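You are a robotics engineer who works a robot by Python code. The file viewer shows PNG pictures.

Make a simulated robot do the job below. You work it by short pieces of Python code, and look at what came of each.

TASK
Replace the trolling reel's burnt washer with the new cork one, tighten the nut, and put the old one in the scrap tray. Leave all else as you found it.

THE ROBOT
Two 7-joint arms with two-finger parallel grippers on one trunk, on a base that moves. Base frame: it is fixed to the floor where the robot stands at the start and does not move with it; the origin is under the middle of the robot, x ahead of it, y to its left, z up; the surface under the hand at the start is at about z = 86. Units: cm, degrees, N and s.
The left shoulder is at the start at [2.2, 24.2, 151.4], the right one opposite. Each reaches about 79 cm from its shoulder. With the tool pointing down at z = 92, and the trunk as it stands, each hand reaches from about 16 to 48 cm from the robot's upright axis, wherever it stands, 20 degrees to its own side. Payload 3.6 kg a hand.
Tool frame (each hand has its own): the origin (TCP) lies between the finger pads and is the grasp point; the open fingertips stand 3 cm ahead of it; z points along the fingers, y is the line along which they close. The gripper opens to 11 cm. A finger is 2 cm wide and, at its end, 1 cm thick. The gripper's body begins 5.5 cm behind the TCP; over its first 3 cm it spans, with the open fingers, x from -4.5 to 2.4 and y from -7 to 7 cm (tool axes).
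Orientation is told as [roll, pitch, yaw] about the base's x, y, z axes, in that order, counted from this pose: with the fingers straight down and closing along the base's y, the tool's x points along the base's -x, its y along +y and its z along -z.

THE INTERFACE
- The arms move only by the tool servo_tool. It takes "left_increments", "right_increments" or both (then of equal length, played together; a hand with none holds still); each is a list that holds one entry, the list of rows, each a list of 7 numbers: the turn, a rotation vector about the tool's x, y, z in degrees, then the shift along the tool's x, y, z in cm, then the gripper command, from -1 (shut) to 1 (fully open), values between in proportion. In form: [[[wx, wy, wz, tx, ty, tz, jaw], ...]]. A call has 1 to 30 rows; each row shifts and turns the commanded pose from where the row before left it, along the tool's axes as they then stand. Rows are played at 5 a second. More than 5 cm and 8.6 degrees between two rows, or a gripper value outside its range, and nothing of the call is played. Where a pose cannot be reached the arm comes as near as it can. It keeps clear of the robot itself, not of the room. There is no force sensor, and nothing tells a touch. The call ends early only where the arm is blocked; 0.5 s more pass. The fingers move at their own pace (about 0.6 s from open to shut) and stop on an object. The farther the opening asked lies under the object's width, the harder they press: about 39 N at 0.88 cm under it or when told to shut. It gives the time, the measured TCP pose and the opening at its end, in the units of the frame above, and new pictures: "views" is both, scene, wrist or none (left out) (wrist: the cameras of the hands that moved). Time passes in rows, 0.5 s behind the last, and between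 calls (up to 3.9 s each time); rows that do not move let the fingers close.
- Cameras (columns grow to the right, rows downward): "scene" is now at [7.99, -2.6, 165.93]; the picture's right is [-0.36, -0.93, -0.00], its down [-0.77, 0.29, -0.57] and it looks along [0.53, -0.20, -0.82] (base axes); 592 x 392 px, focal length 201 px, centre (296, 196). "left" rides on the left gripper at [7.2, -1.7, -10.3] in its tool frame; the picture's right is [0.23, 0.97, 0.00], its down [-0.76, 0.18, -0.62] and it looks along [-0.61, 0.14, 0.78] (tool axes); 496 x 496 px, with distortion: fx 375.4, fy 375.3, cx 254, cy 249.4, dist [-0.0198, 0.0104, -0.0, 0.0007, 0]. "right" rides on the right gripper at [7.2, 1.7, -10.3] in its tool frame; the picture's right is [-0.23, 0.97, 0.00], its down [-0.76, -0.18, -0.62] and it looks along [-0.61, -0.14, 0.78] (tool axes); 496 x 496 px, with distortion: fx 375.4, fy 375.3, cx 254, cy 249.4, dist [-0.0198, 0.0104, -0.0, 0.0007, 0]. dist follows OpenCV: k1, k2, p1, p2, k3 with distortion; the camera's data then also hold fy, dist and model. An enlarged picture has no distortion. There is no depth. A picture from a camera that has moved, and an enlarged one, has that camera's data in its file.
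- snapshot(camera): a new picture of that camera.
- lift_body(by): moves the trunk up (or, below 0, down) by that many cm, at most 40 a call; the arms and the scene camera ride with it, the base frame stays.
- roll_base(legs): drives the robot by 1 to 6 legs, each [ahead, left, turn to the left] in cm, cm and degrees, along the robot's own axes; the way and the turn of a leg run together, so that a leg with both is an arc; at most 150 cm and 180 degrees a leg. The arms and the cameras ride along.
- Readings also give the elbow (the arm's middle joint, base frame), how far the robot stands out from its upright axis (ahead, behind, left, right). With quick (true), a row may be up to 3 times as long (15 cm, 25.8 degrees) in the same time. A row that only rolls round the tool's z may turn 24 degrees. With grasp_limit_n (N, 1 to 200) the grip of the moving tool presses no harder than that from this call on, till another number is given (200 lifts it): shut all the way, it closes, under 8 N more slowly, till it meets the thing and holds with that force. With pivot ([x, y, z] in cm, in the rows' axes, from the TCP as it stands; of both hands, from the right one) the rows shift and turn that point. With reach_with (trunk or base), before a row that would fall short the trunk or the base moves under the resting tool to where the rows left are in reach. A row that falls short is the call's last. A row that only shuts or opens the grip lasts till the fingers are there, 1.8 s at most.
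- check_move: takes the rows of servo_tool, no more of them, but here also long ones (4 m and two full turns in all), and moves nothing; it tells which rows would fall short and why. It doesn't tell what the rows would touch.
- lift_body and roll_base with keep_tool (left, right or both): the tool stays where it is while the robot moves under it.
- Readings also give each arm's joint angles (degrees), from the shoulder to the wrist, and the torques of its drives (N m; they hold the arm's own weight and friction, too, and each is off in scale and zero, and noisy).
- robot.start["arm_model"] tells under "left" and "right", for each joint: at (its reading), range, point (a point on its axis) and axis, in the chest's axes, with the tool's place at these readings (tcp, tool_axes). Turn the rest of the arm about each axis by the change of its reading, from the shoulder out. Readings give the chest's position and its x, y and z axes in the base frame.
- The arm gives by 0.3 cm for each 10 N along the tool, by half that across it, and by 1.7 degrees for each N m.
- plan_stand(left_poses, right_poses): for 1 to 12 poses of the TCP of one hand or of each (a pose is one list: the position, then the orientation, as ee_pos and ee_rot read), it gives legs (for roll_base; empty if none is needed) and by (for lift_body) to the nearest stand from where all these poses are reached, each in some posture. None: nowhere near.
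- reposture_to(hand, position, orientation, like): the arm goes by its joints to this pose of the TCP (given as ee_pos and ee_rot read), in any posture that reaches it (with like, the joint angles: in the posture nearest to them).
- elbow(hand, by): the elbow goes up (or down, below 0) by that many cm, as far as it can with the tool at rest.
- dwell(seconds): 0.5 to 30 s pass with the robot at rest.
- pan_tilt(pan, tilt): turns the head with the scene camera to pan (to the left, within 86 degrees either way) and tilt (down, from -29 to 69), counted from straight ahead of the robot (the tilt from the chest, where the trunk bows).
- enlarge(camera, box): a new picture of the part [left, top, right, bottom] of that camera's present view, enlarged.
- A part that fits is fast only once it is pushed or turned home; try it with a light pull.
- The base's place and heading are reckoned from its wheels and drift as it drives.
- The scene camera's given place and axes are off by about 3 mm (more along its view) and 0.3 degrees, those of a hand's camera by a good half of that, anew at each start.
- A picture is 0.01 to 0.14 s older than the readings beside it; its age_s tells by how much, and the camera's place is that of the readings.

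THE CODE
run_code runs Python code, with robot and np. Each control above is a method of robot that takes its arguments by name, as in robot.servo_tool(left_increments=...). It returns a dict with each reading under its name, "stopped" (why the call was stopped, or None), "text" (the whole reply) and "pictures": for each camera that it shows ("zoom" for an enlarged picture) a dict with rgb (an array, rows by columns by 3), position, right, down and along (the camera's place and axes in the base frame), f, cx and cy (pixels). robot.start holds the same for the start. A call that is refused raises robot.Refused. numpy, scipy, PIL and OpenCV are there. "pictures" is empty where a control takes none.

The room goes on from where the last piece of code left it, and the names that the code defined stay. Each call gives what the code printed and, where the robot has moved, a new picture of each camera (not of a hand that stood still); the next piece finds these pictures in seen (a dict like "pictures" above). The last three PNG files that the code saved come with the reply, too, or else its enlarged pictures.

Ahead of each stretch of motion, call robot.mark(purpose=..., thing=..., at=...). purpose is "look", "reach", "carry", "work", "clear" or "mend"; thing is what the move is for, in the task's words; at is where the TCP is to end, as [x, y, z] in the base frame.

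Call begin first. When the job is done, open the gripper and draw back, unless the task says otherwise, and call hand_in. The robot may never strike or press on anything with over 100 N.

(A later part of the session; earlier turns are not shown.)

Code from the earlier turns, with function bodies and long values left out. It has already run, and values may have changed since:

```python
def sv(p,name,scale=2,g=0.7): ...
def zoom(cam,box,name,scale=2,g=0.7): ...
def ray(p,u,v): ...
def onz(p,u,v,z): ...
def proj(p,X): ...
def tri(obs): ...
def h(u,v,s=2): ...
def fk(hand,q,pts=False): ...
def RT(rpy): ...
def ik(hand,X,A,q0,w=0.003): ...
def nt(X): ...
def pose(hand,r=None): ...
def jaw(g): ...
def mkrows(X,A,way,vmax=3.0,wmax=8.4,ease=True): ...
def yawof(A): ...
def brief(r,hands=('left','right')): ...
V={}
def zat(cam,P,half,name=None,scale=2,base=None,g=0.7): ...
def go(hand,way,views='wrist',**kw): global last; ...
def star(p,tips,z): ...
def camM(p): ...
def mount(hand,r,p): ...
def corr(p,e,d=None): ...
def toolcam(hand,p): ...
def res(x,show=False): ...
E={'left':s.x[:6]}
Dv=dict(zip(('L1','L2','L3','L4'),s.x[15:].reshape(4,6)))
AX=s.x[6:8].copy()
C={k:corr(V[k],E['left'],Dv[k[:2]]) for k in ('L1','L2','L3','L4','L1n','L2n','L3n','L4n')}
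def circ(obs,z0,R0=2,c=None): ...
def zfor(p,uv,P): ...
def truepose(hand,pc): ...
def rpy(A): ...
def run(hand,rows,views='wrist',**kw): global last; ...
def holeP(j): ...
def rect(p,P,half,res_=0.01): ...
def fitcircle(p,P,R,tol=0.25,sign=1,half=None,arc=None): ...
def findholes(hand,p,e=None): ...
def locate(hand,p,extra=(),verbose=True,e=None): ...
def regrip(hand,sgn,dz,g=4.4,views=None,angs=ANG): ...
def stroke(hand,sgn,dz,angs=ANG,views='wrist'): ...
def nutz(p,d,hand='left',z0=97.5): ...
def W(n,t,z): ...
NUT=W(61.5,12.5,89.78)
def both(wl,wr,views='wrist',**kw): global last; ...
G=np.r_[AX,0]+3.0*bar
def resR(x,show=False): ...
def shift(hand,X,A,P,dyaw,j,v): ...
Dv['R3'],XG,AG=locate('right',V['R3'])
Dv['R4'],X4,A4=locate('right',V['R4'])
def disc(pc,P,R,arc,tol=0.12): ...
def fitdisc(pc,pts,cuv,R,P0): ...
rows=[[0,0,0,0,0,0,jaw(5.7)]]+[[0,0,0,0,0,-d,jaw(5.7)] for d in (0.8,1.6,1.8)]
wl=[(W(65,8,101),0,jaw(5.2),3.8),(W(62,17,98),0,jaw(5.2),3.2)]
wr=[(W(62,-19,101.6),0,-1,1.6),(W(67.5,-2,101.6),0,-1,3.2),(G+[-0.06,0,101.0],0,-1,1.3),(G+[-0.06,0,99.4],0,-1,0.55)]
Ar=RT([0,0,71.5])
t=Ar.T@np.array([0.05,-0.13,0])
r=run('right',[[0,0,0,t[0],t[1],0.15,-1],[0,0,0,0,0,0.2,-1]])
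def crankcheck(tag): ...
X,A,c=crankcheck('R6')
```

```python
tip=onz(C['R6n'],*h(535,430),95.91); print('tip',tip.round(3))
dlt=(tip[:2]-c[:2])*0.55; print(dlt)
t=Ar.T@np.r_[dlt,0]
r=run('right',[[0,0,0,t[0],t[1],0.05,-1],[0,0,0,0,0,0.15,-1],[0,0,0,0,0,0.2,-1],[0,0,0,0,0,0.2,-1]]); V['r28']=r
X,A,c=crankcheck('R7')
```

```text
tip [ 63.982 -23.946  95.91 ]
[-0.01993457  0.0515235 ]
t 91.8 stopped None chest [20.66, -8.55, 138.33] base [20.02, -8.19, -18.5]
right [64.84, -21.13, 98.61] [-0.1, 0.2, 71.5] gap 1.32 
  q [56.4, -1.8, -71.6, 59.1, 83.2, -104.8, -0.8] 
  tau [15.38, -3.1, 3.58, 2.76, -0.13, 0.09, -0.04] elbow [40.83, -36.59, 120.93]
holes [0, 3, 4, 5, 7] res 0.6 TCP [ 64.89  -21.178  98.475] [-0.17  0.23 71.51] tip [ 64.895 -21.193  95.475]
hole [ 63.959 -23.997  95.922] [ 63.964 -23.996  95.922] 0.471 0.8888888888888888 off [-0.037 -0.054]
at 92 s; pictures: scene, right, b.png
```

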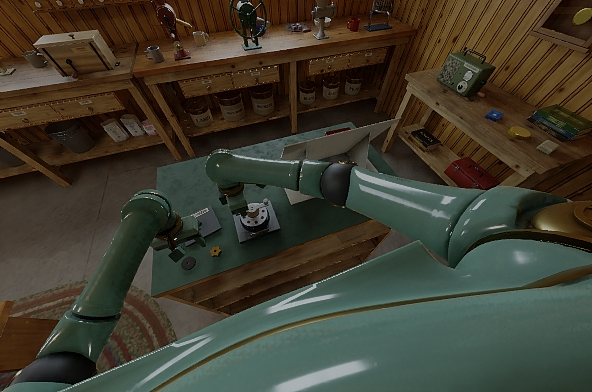

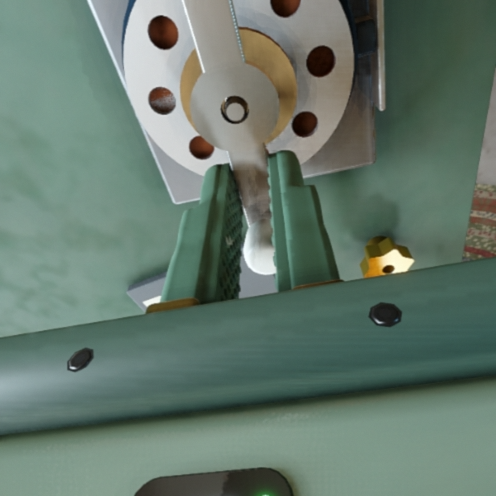

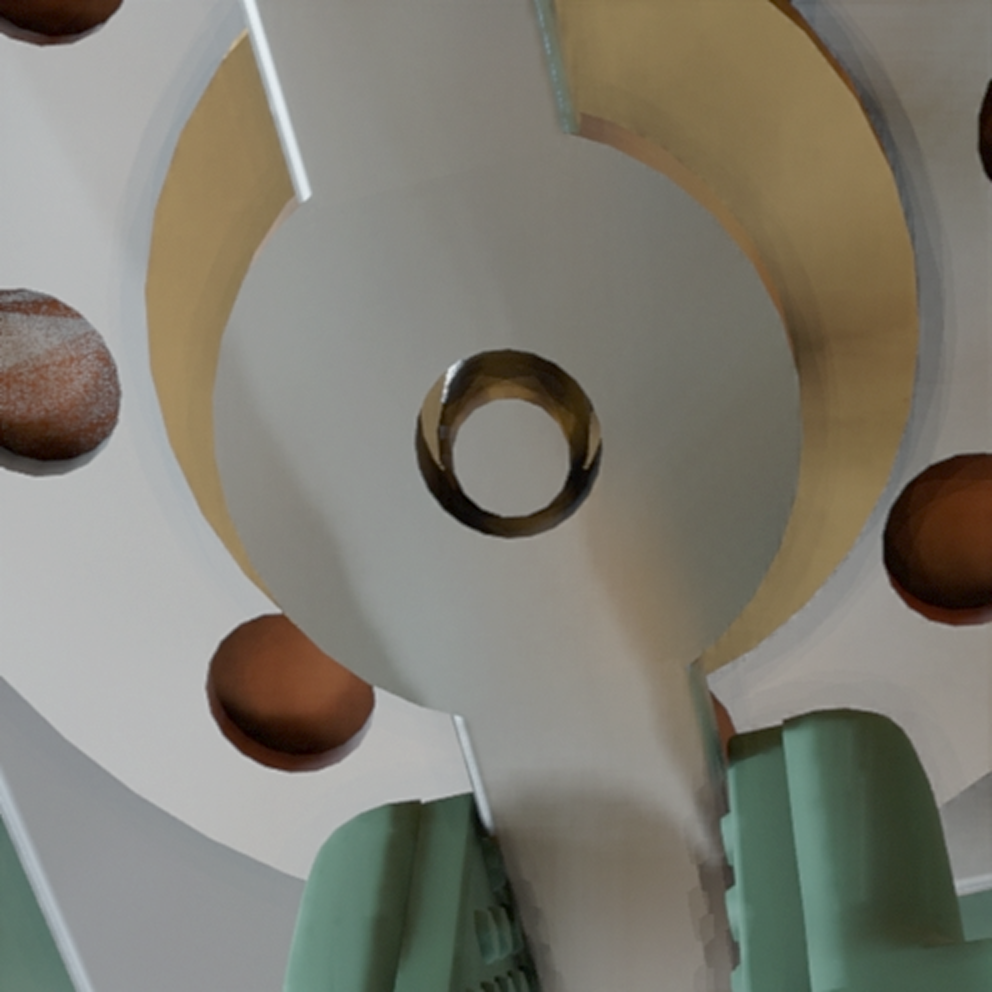

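```python
t=Ar.T@np.array([0.015,0.025,0])
r=run('right',[[0,0,0,t[0],t[1],0.2,-1],[0,0,0,0,0,0.35,-1],[0,0,0,0,0,0.35,-1],[0,0,0,0,0,0.28,-1],[0,0,0,0,0,0.15,-1]]); V['r29']=r
X,A,c=crankcheck('R8')
if X[2]<97.3:
    robot.mark(purpose="clear",thing="the reel's handle",at=list(W(61,-26,104).round(1)))
    r=run('right',[[0,0,0,0,0,0,jaw(3.0)]]+[[0,0,0,0,0,-d,jaw(3.0)] for d in (0.8,1.6,2.0)]); V['r30']=r
    V['R9']=zat('right',np.r_[AX,94],165,'a.png'); Dv['R9'],X,A=locate('right',V['R9']); C['R9']=corr(V['R9'],E['right'],Dv['R9'])
    V['S30']=zat('scene',[64,-24,95],22,'c.png')
```

```text
t 93.3 stopped None chest [20.66, -8.54, 138.33] base [20.02, -8.19, -18.5]
right [64.84, -20.96, 97.12] [-0.2, 0.2, 71.5] gap 1.32 
  q [55.6, -2.7, -71.9, 56.4, 81.2, -102.0, -3.1] 
  tau [14.64, -3.2, 3.04, 2.44, -0.08, -0.1, -0.01] elbow [40.61, -36.24, 120.82]
holes [0, 3, 4, 5, 7] res 0.6 TCP [ 64.944 -21.089  97.133] [-0.15  0.09 71.49] tip [ 64.95  -21.096  94.133]
hole [ 64.013 -23.901  94.573] [ 63.983 -23.898  94.573] 0.441 0.5972222222222222 off [0.016 0.042]
t 94.8 stopped None chest [20.66, -8.55, 138.33] base [20.02, -8.19, -18.5]
right [64.87, -21.14, 101.42] [-0.2, 0.1, 71.5] gap 3.01 
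  q [58.3, -0.6, -70.4, 63.6, 87.2, -110.4, 3.9] 
  tau [16.08, -3.41, 3.81, 2.83, 0.02, -0.01, -0.01] elbow [40.97, -37.63, 121.9]
holes [0, 3, 4, 5, 7] res 0.7 TCP [ 64.944 -21.123 101.448] [-1.800e-01  7.000e-02  7.145e+01] tip [ 64.951 -21.129  98.448]
at 95 s; pictures: scene, right, b.png, a.png, c.png
```

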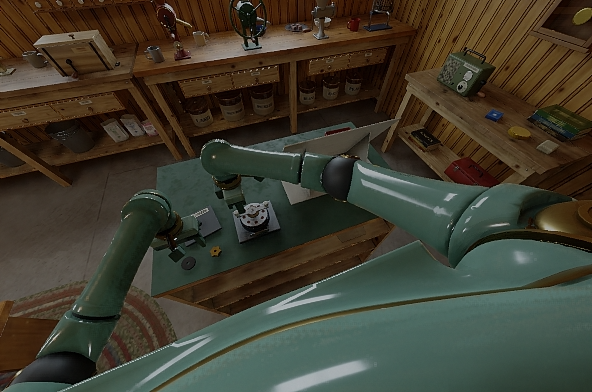

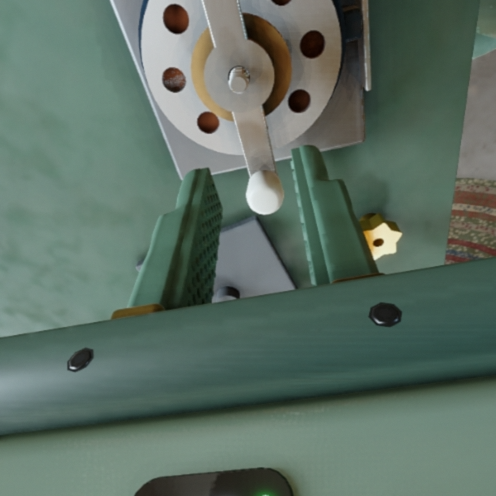

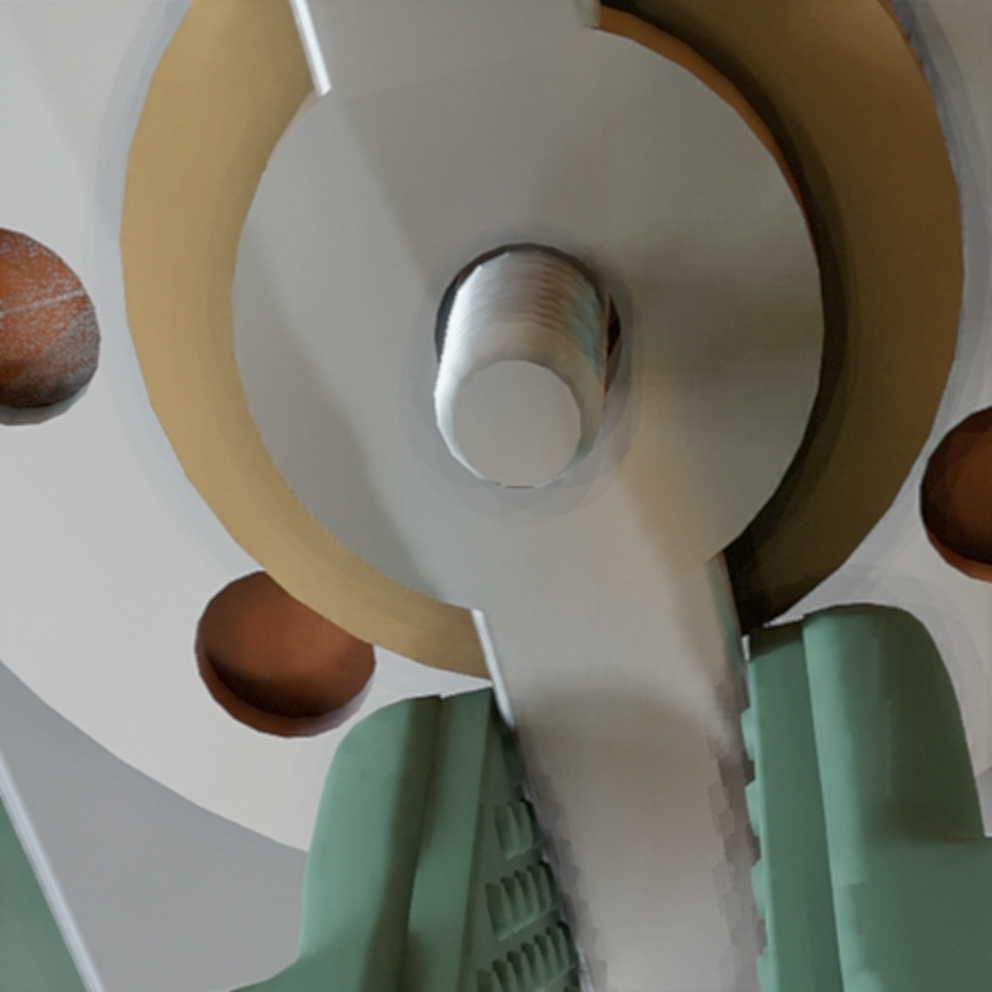

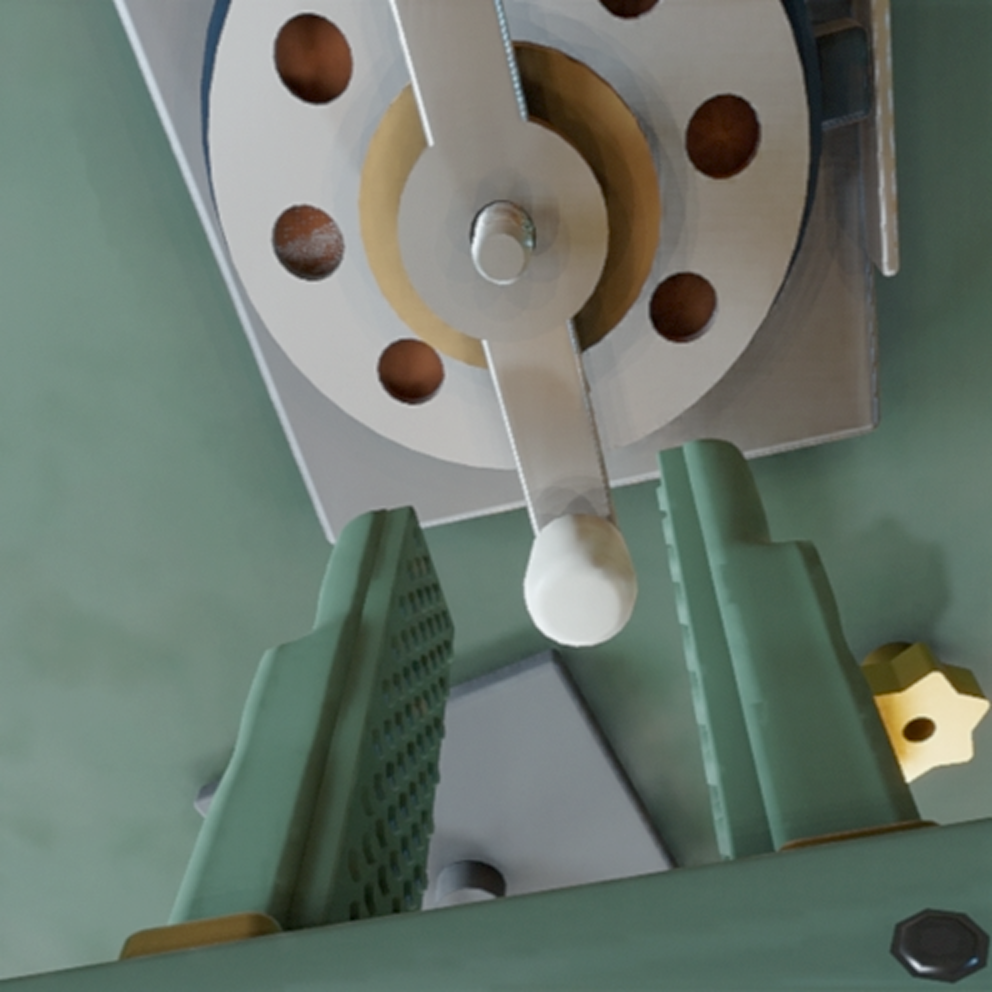

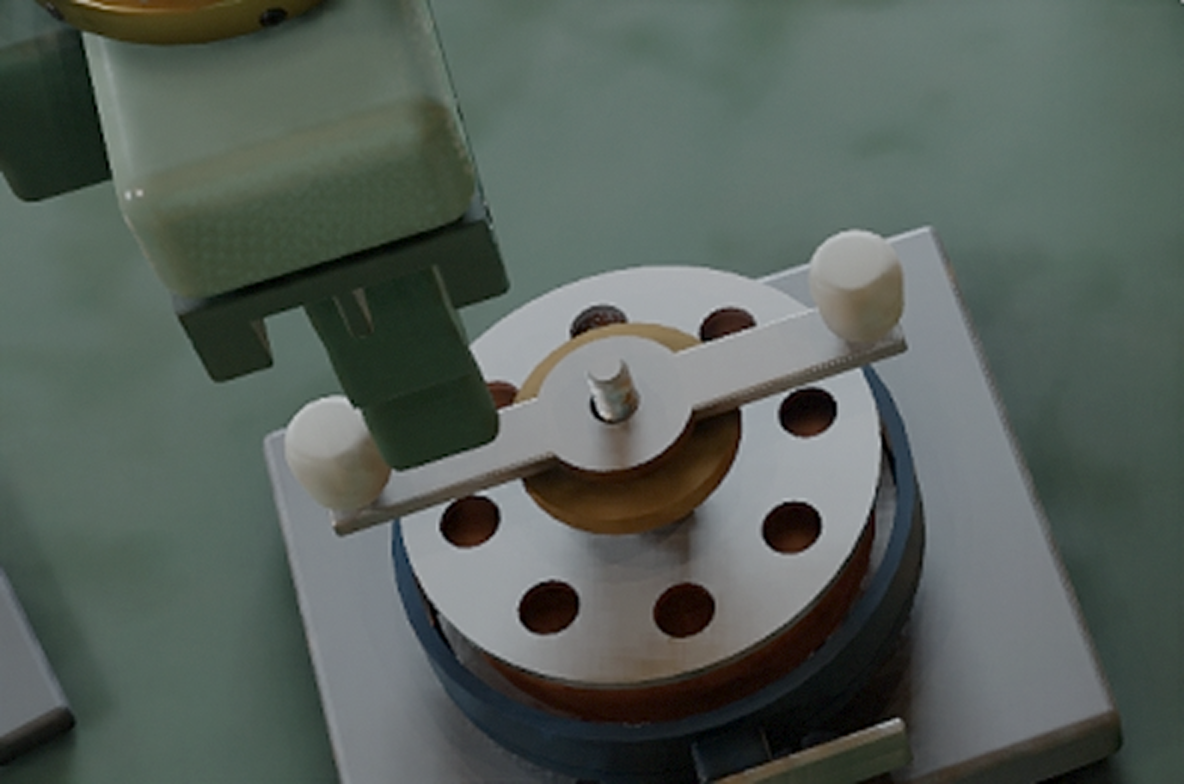

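```python
V['L30n']=zat('left',NUT-[0,0,1],55)
robot.mark(purpose="reach",thing="the reel's nut",at=list(NUT.round(1)))
wl=[(np.r_[NUT[:2],93.6],75.2,jaw(5.0))]
wr=[(W(64,-12,103.5),-25,jaw(3),3.5),(W(53,-25,106),-64.5,jaw(3),3.5)]
r=both(wl,wr); V['r31']=r
V['L31']=zat('left',NUT-[0,0,2],90,'a.png'); C['L31']=corr(V['L31'],E['left']); X,A=truepose('left',C['L31']); print(X.round(2),rpy(A))
```

```text
t 97.7 stopped None chest [20.68, -8.46, 138.25] base [20.02, -8.19, -18.5]
left [62.31, -7.07, 93.6] [0.2, -0.2, 56.6] gap 5.02 
  q [17.4, 7.0, -25.6, 91.7, 59.7, -129.4, 148.0] 
  tau [8.6, -2.43, 1.08, 7.09, -0.01, -0.09, 0.06] elbow [41.48, 12.63, 109.06]
right [42.55, -40.3, 106.15] [0.4, 0.3, -18.3] gap 3.01 
  q [49.6, 56.4, -69.4, 127.7, 99.3, -110.6, 102.4] 
  tau [9.95, 3.92, 4.69, 1.21, 0.04, -0.02, -0.08] elbow [21.48, -60.22, 125.93]
[62.45 -6.98 93.68] [ 0.18 -0.06 56.44]
at 98 s; pictures: scene, right, left, a.png
```

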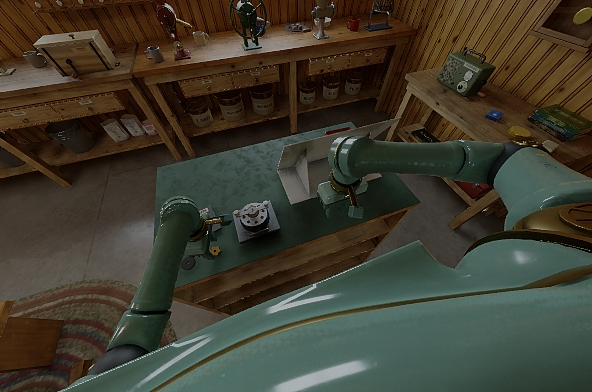

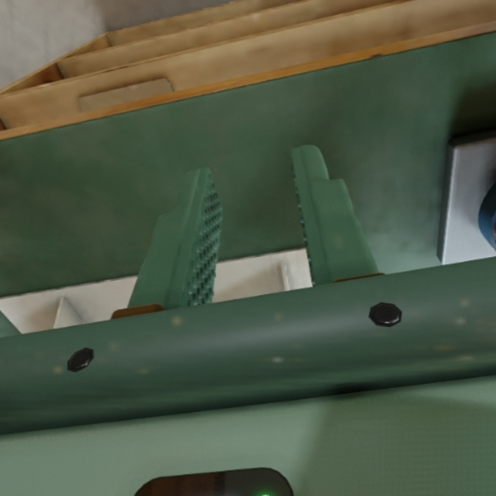

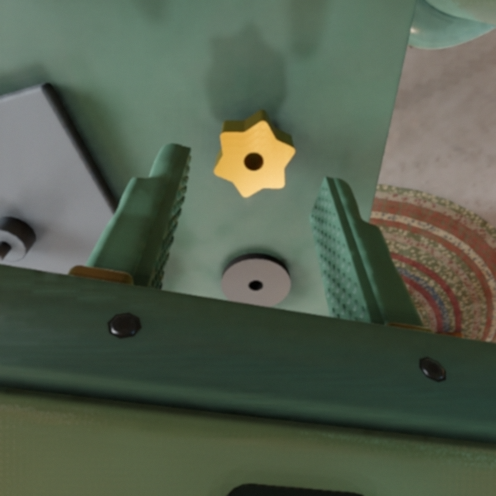

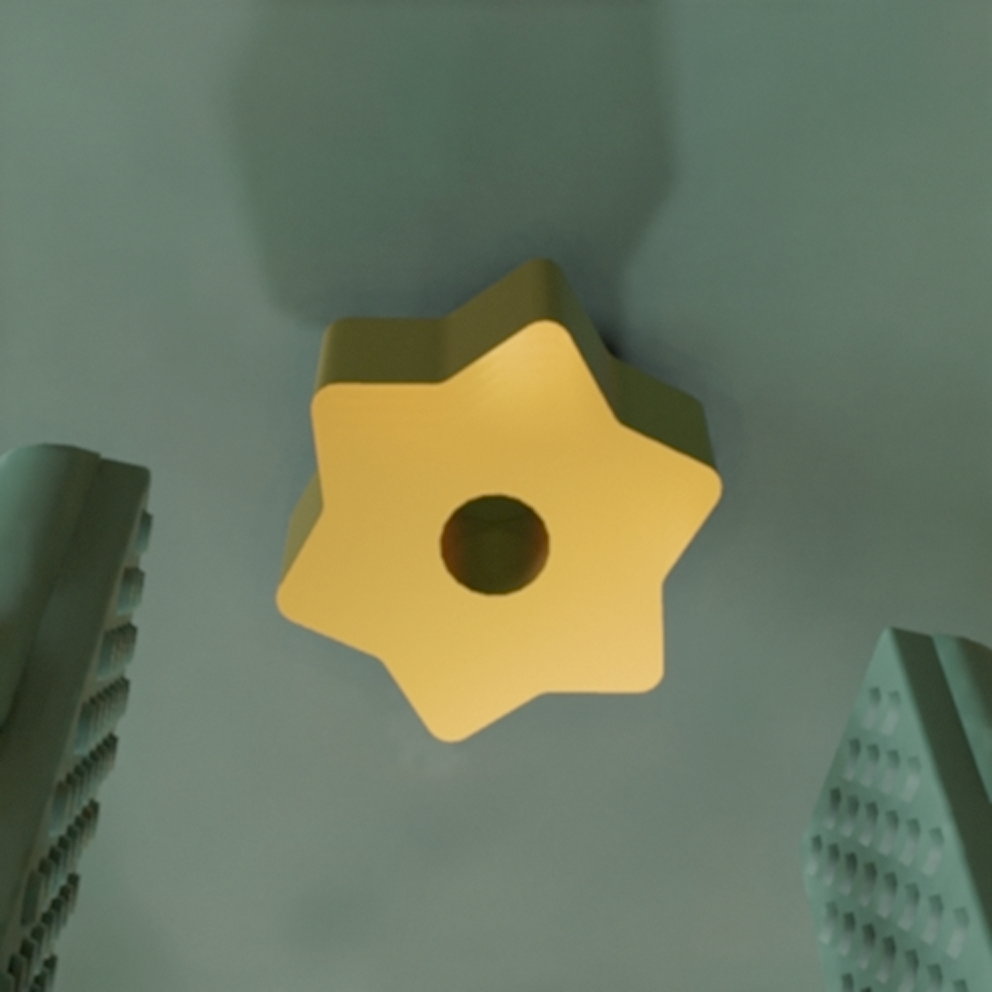

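```python
t31=[(550,321),(722,487),(655,689),(447,742),(277,600),(316,389)]
def starfit(pc,tips,z0):
    o=pc['position']; c,rr,a=star(pc,tips,z0); P=np.array([onz(pc,*h(*uv),z0) for uv in tips]); c=P.mean(0); R=np.linalg.norm(P-c,axis=1).mean()
    return o+(c-o)*1.803/R,a
Pn,a=starfit(C['L31'],t31,88.8); print(Pn.round(3),a,'tool',(A.T@(Pn-X)).round(3))
Ad=RT([0,0,56.5])
dv=np.r_[(Pn-X)[:2],(Pn-X)[2]+1.15]; print(dv)
rows=shift('left',X,Ad,X+dv,0,jaw(4.4),1.0)+[[0,0,0,0,0,0,jaw(4.4)],[0,0,0,0,0,0,-1]]
r=run('left',rows,grasp_limit_n=40); V['r32']=r
Xn,An=pose('left')
V['L32']=zat('left',Xn+An@[0,0,1.5],85,'a.png')
def inhand(p,hand='left'): return corr(toolcam(hand,p),E[hand])
def nutinhand(p,z0=1.15):
    tc=inhand(p); c,r_,q=fitcircle(tc,[0,0,z0],0.42,tol=0.2,sign=1); return c.round(3),round(r_,3),round(q,2)
print(nutinhand(V['L32']),nutinhand(V['L5n'],1.24),nutinhand(V['L11'],1.03))
```

```text
[62.412 -7.055 88.837] -4.1 tool [ 0.091 -0.024  4.847]
[-0.04047259 -0.07670617 -3.69697297]
t 99.5 stopped None chest [20.69, -8.46, 138.26] base [20.02, -8.19, -18.5]
left [62.29, -7.24, 89.93] [-0.3, -0.1, 56.4] gap 2.83 
  q [17.4, 8.2, -28.5, 85.4, 53.7, -117.2, 141.9] 
  tau [8.39, -1.83, 1.39, 7.01, -0.04, -0.07, 0.04] elbow [41.61, 13.25, 109.19]
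(array([-0.014, -0.005,  1.15 ]), np.float64(0.426), np.float64(1.0)) (array([0.005, 0.003, 1.24 ]), np.float64(0.433), np.float64(1.0)) (array([-2.00e-02, -1.00e-03,  1.03e+00]), np.float64(0.424), np.float64(1.0))
at 100 s; pictures: scene, left, a.png
```

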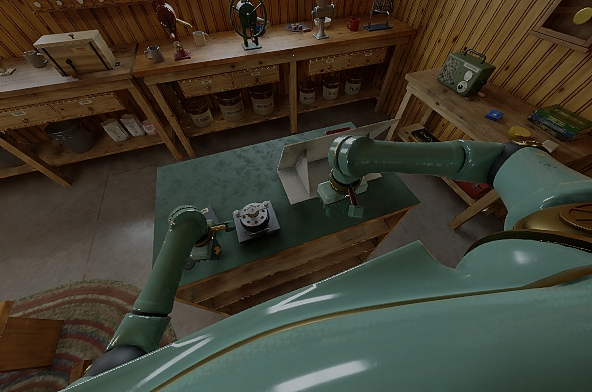

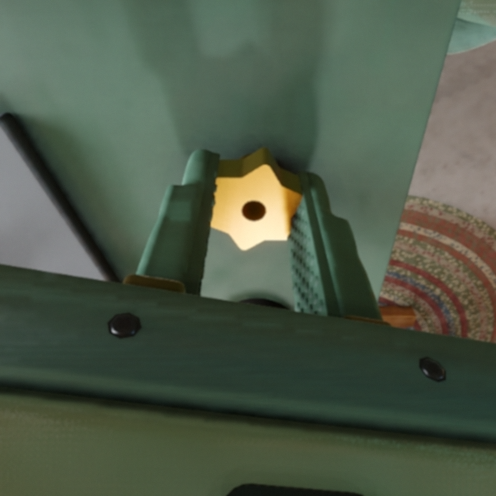

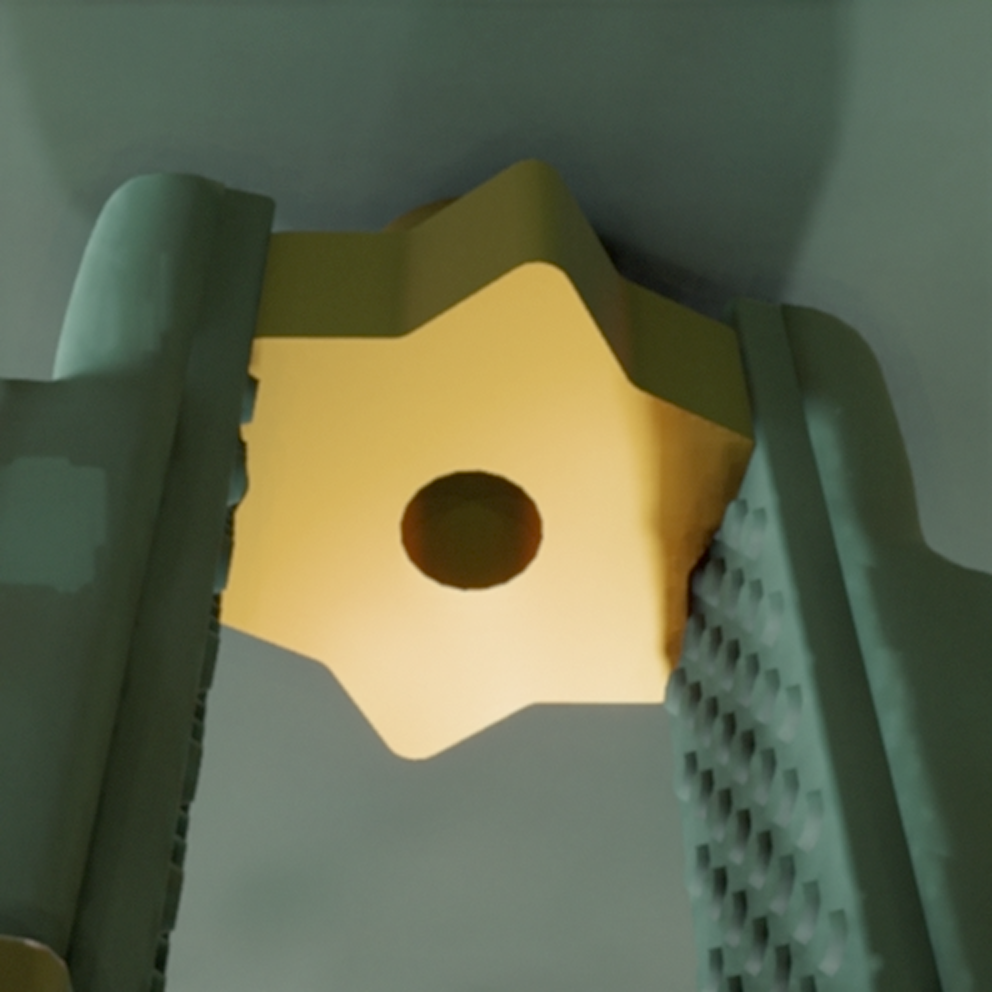

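```python
robot.mark(purpose="carry",thing="the reel's nut",at=[64.0,-23.94,99.0])
X,A=pose('left')
r=go('left',[(X+[0,0,1],0,-1,1),(W(62,12,96),0,-1,2.7),(W(64.5,7,101.5),0,-1,2.8),(W(67.8,-1.5,102.2),0,-1,2.6),(np.r_[AX-[0.07,0.02],101.7],0,-1,0.9),(np.r_[AX-[0.07,0.02],100.4],0,-1,0.45)]); V['r33']=r
def nutcheck(tag,zt=1.15):
    V[tag]=zat('left',np.r_[AX,95],165,'a.png'); Dv[tag],X,A=locate('left',V[tag])
    V[tag+'n']=zat('left',X+A@[0,0,1.8],85,'b.png'); c,r_,q=nutinhand(V[tag+'n'],zt)
    b=X+A@(c+[0,0,2.82]); print('in hand',c,r_,q,'bottom',b.round(3),'off',(b[:2]-AX).round(3)); return X,A,b
X,A,b=nutcheck('L33')
```

```text
t 103.0 stopped None chest [20.75, -8.55, 138.32] base [20.02, -8.19, -18.5]
left [64.14, -23.91, 100.25] [0.2, -0.2, 56.5] gap 2.83 
  q [39.5, -13.4, -32.2, 63.3, 55.8, -128.0, 156.3] 
  tau [12.12, -6.67, 0.49, 6.97, -0.04, 0.0, 0.0] elbow [47.08, -1.14, 116.3]
holes [0, 1, 3, 4] res 0.5 TCP [ 64.183 -23.936 100.219] [ 0.32 -0.1  56.47] tip [ 64.172 -23.923  97.219]
in hand [-0.011 -0.005  1.15 ] 0.427 1.0 bottom [ 64.178 -23.912  96.249] off [0.182 0.031]
at 103 s; pictures: scene, left, a.png, b.png
```

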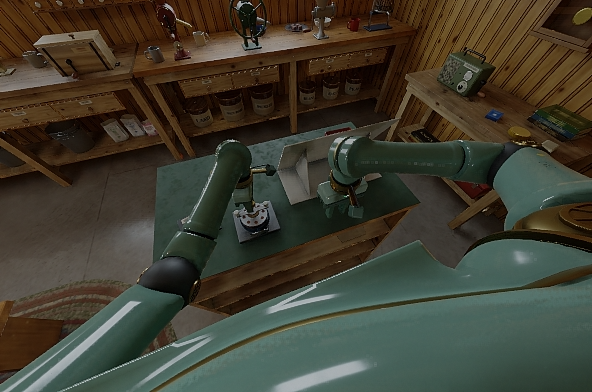

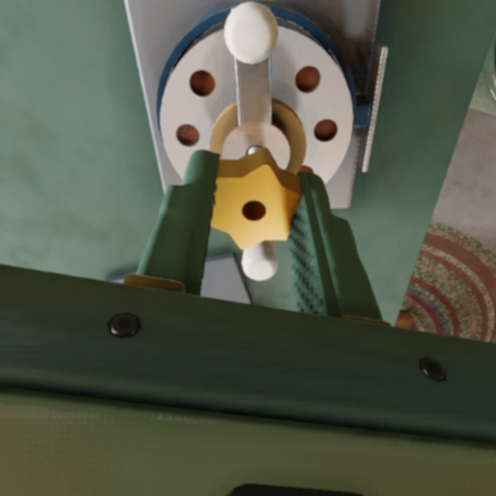

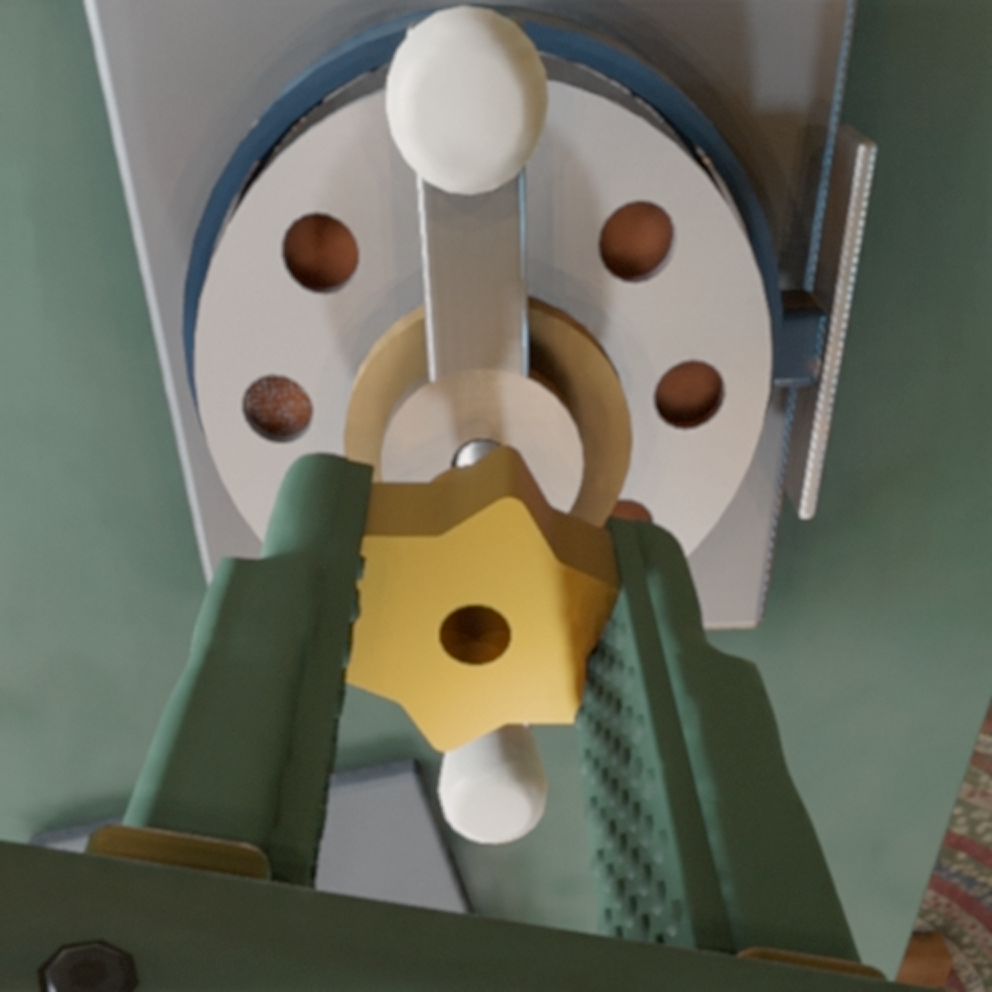

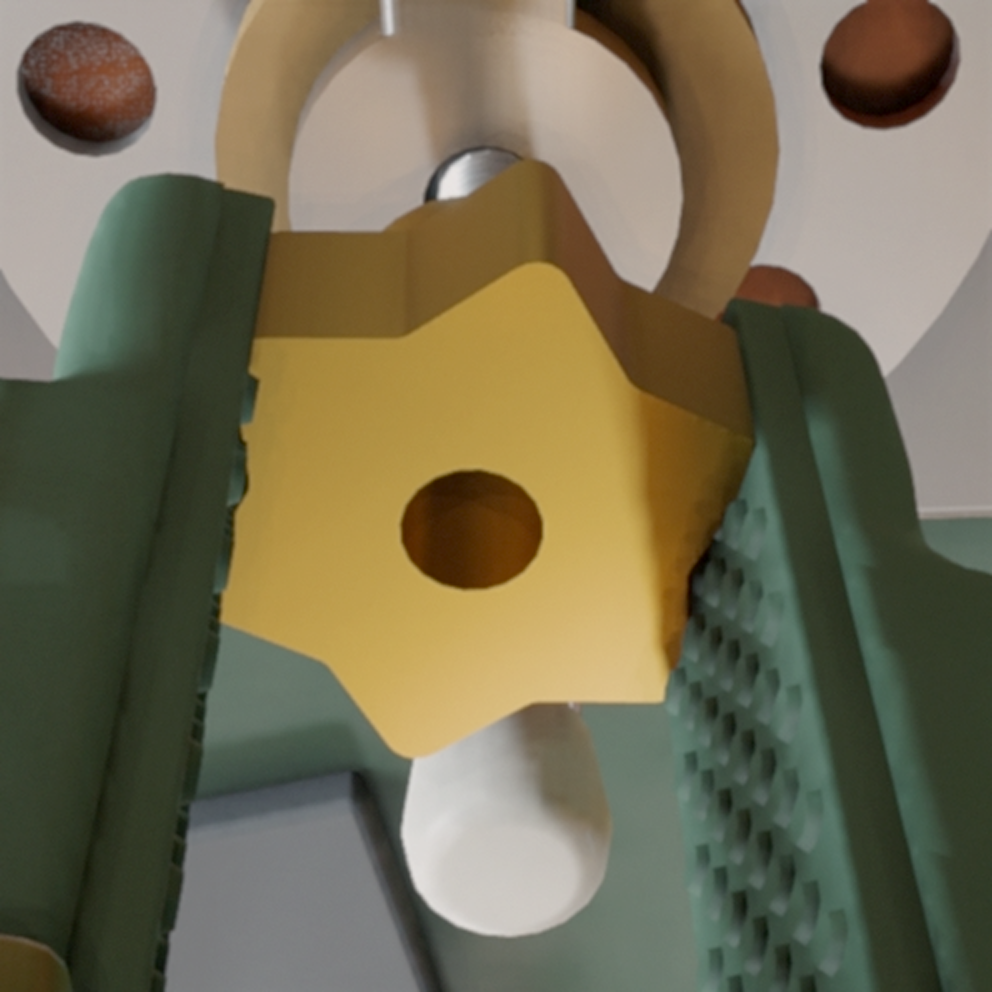

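```python
t=Ad.T@np.array([-0.125,-0.02,0])
r=run('left',[[0,0,0,t[0],t[1],0.1,-1],[0,0,0,0,0,0.13,-1]]); V['r34']=r
X,A,b=nutcheck('L34')
```

```text
t 103.5 stopped None chest [20.75, -8.56, 138.32] base [20.02, -8.19, -18.5]
left [63.91, -24.0, 100.06] [0.2, -0.2, 56.5] gap 2.83 
  q [39.3, -13.5, -32.5, 63.3, 55.6, -127.6, 156.2] 
  tau [11.38, -6.62, 0.81, 7.28, -0.06, 0.03, -0.02] elbow [46.62, -1.01, 115.98]
holes [0, 1, 3, 4] res 0.4 TCP [ 64.031 -24.019 100.039] [ 3.700e-01 -3.000e-02  5.648e+01] tip [ 64.015 -24.007  97.039]
in hand [-0.011 -0.006  1.15 ] 0.426 1.0 bottom [ 64.022 -23.997  96.069] off [ 0.025 -0.054]
at 104 s; pictures: scene, a.png, b.png
```

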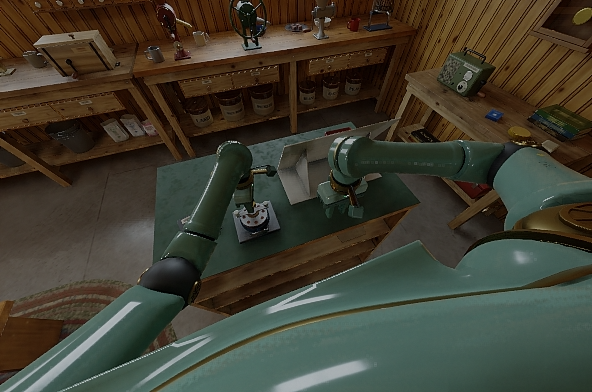

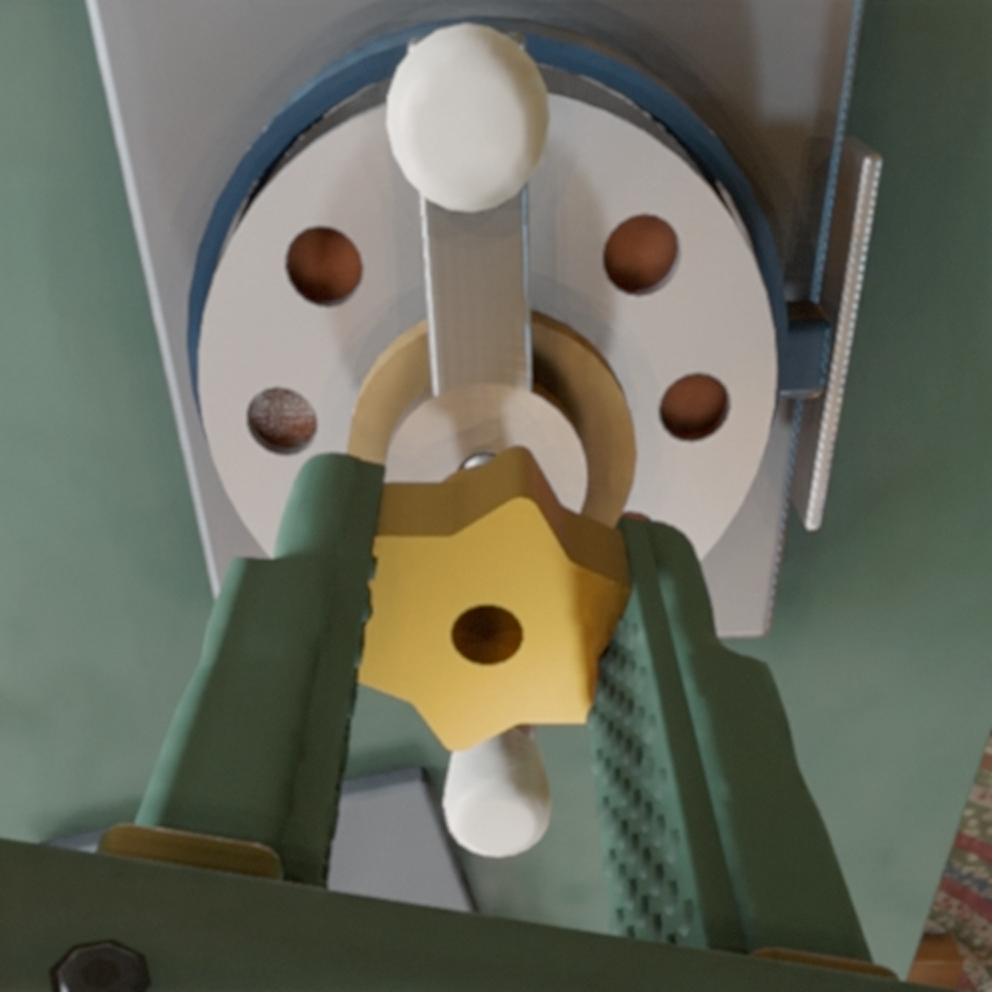

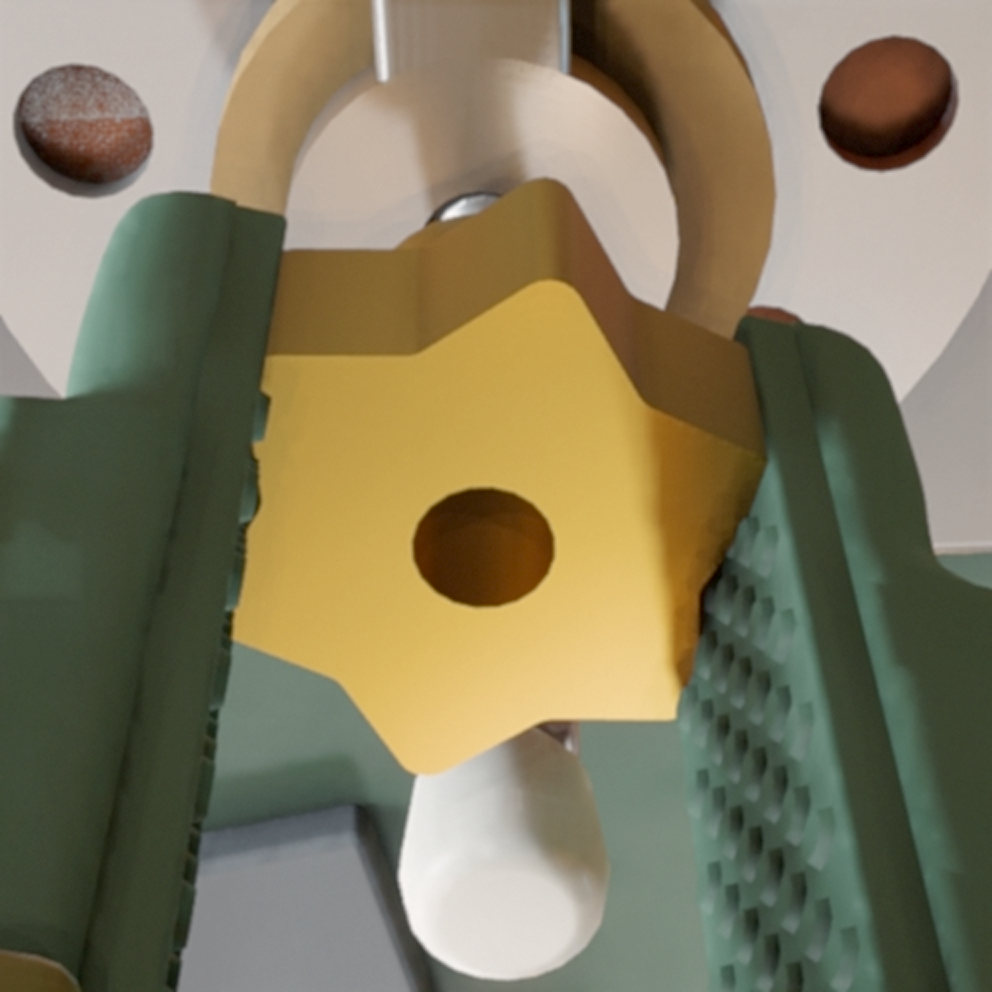

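```python
t=Ad.T@np.array([-0.01,0.025,0])
r=run('left',[[0,0,0,t[0],t[1],0.12,-1]]+[[0,0,0,0,0,d,-1] for d in (0.18,0.2,0.25,0.25,0.15,0.08)]); V['r35']=r
X,A,b=nutcheck('L35'); print(nutz(V['L35'],Dv['L35'],z0=X[2]-1.15))
```

```text
t 105.1 stopped None chest [20.66, -8.59, 138.42] base [20.01, -8.19, -18.5]
left [63.96, -23.95, 99.2] [0.2, -0.2, 56.5] gap 2.83 
  q [39.2, -13.0, -33.4, 61.8, 54.4, -124.4, 154.5] 
  tau [10.58, -4.59, 0.8, 4.84, -0.33, -0.34, 0.01] elbow [46.78, -1.02, 115.87]
holes [0, 1, 3, 4] res 0.5 TCP [ 63.99  -23.981  99.054] [ 1.900e-01 -5.000e-02  5.642e+01] tip [ 63.983 -23.973  96.054]
in hand [-4.00e-03 -1.00e-03  1.15e+00] 0.426 1.0 bottom [ 63.984 -23.968  95.084] off [-0.012 -0.025]
(array([ 64.006, -23.947,  97.845]), np.float64(0.42), np.float64(1.0))
at 105 s; pictures: scene, left, a.png, b.png
```

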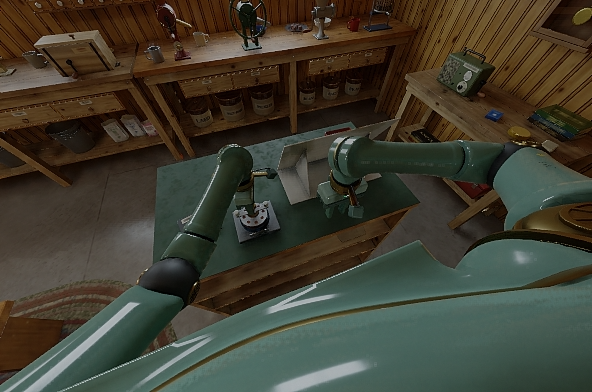

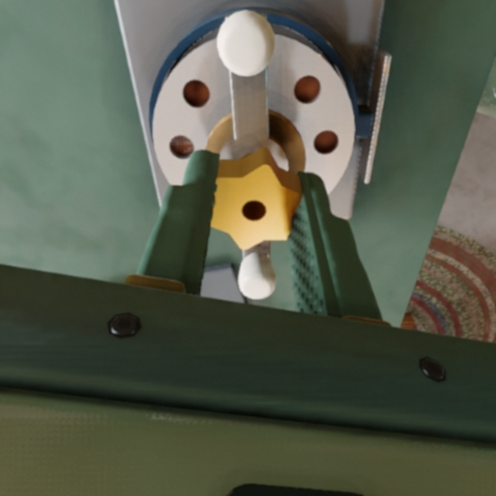

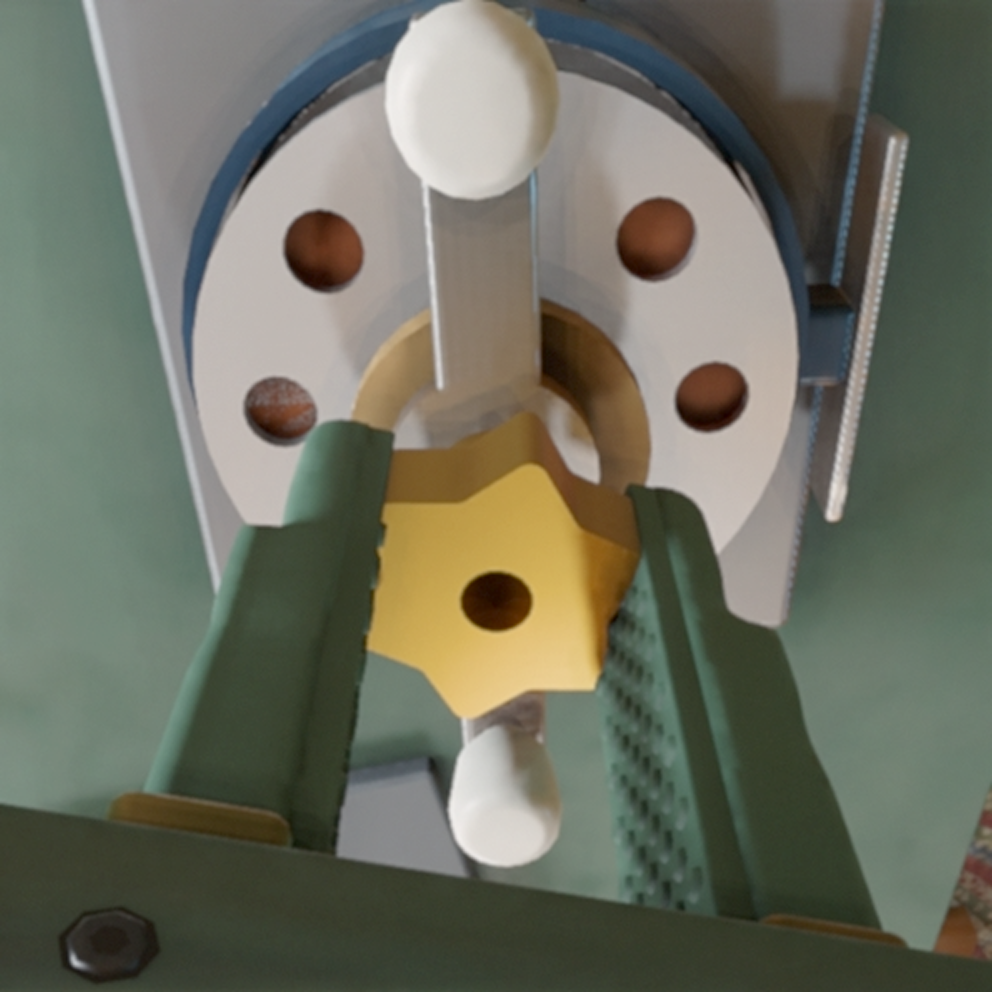

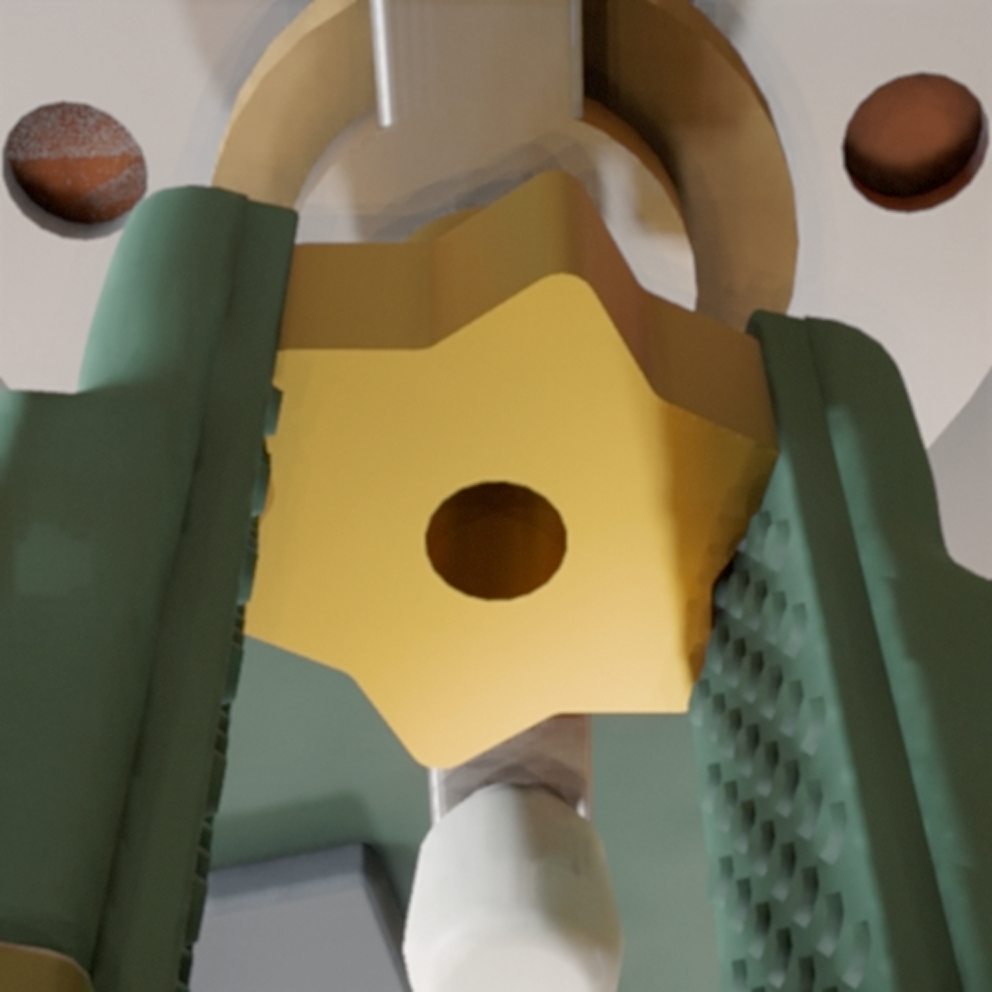

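```python
robot.mark(purpose="work",thing="the reel's nut (screw on and tighten)",at=[64.0,-23.94,98.55])
ANG1=[6,10,14,18,22]+[24]*8+[20,12,6]; print(sum(ANG1))
r=stroke('left',+1,-0.08,angs=ANG1); V['r36']=r; tot=300
def state(tag,name='a.png'):
    V[tag]=zat('left',np.r_[AX,95],165,name); Dv[tag],X,A=locate('left',V[tag]); Q,r_,q=nutz(V[tag],Dv[tag],z0=X[2]-1.17); print(tag,'nut top',Q,q); return X,A,Q
X,A,Q=state('L36')
```

```text
300
t 108.8 stopped None chest [20.7, -8.56, 138.43] base [20.02, -8.19, -18.5]
left [63.85, -24.01, 98.93] [0.0, -0.1, 117.0] gap 2.83 
  q [53.7, -0.6, -66.0, 61.7, 81.2, -109.3, -135.3] 
  tau [11.67, -3.46, 2.41, 3.17, -0.22, 0.3, -0.06] elbow [53.47, 2.91, 120.21]
holes [1, 4, 5] res 0.7 TCP [ 64.015 -23.981  98.956] [-4.0000e-02 -4.0000e-02  1.1687e+02] tip [ 64.016 -23.978  95.956]
L36 nut top [ 63.995 -23.944  97.742] 1.0
at 109 s; pictures: scene, left, a.png
```

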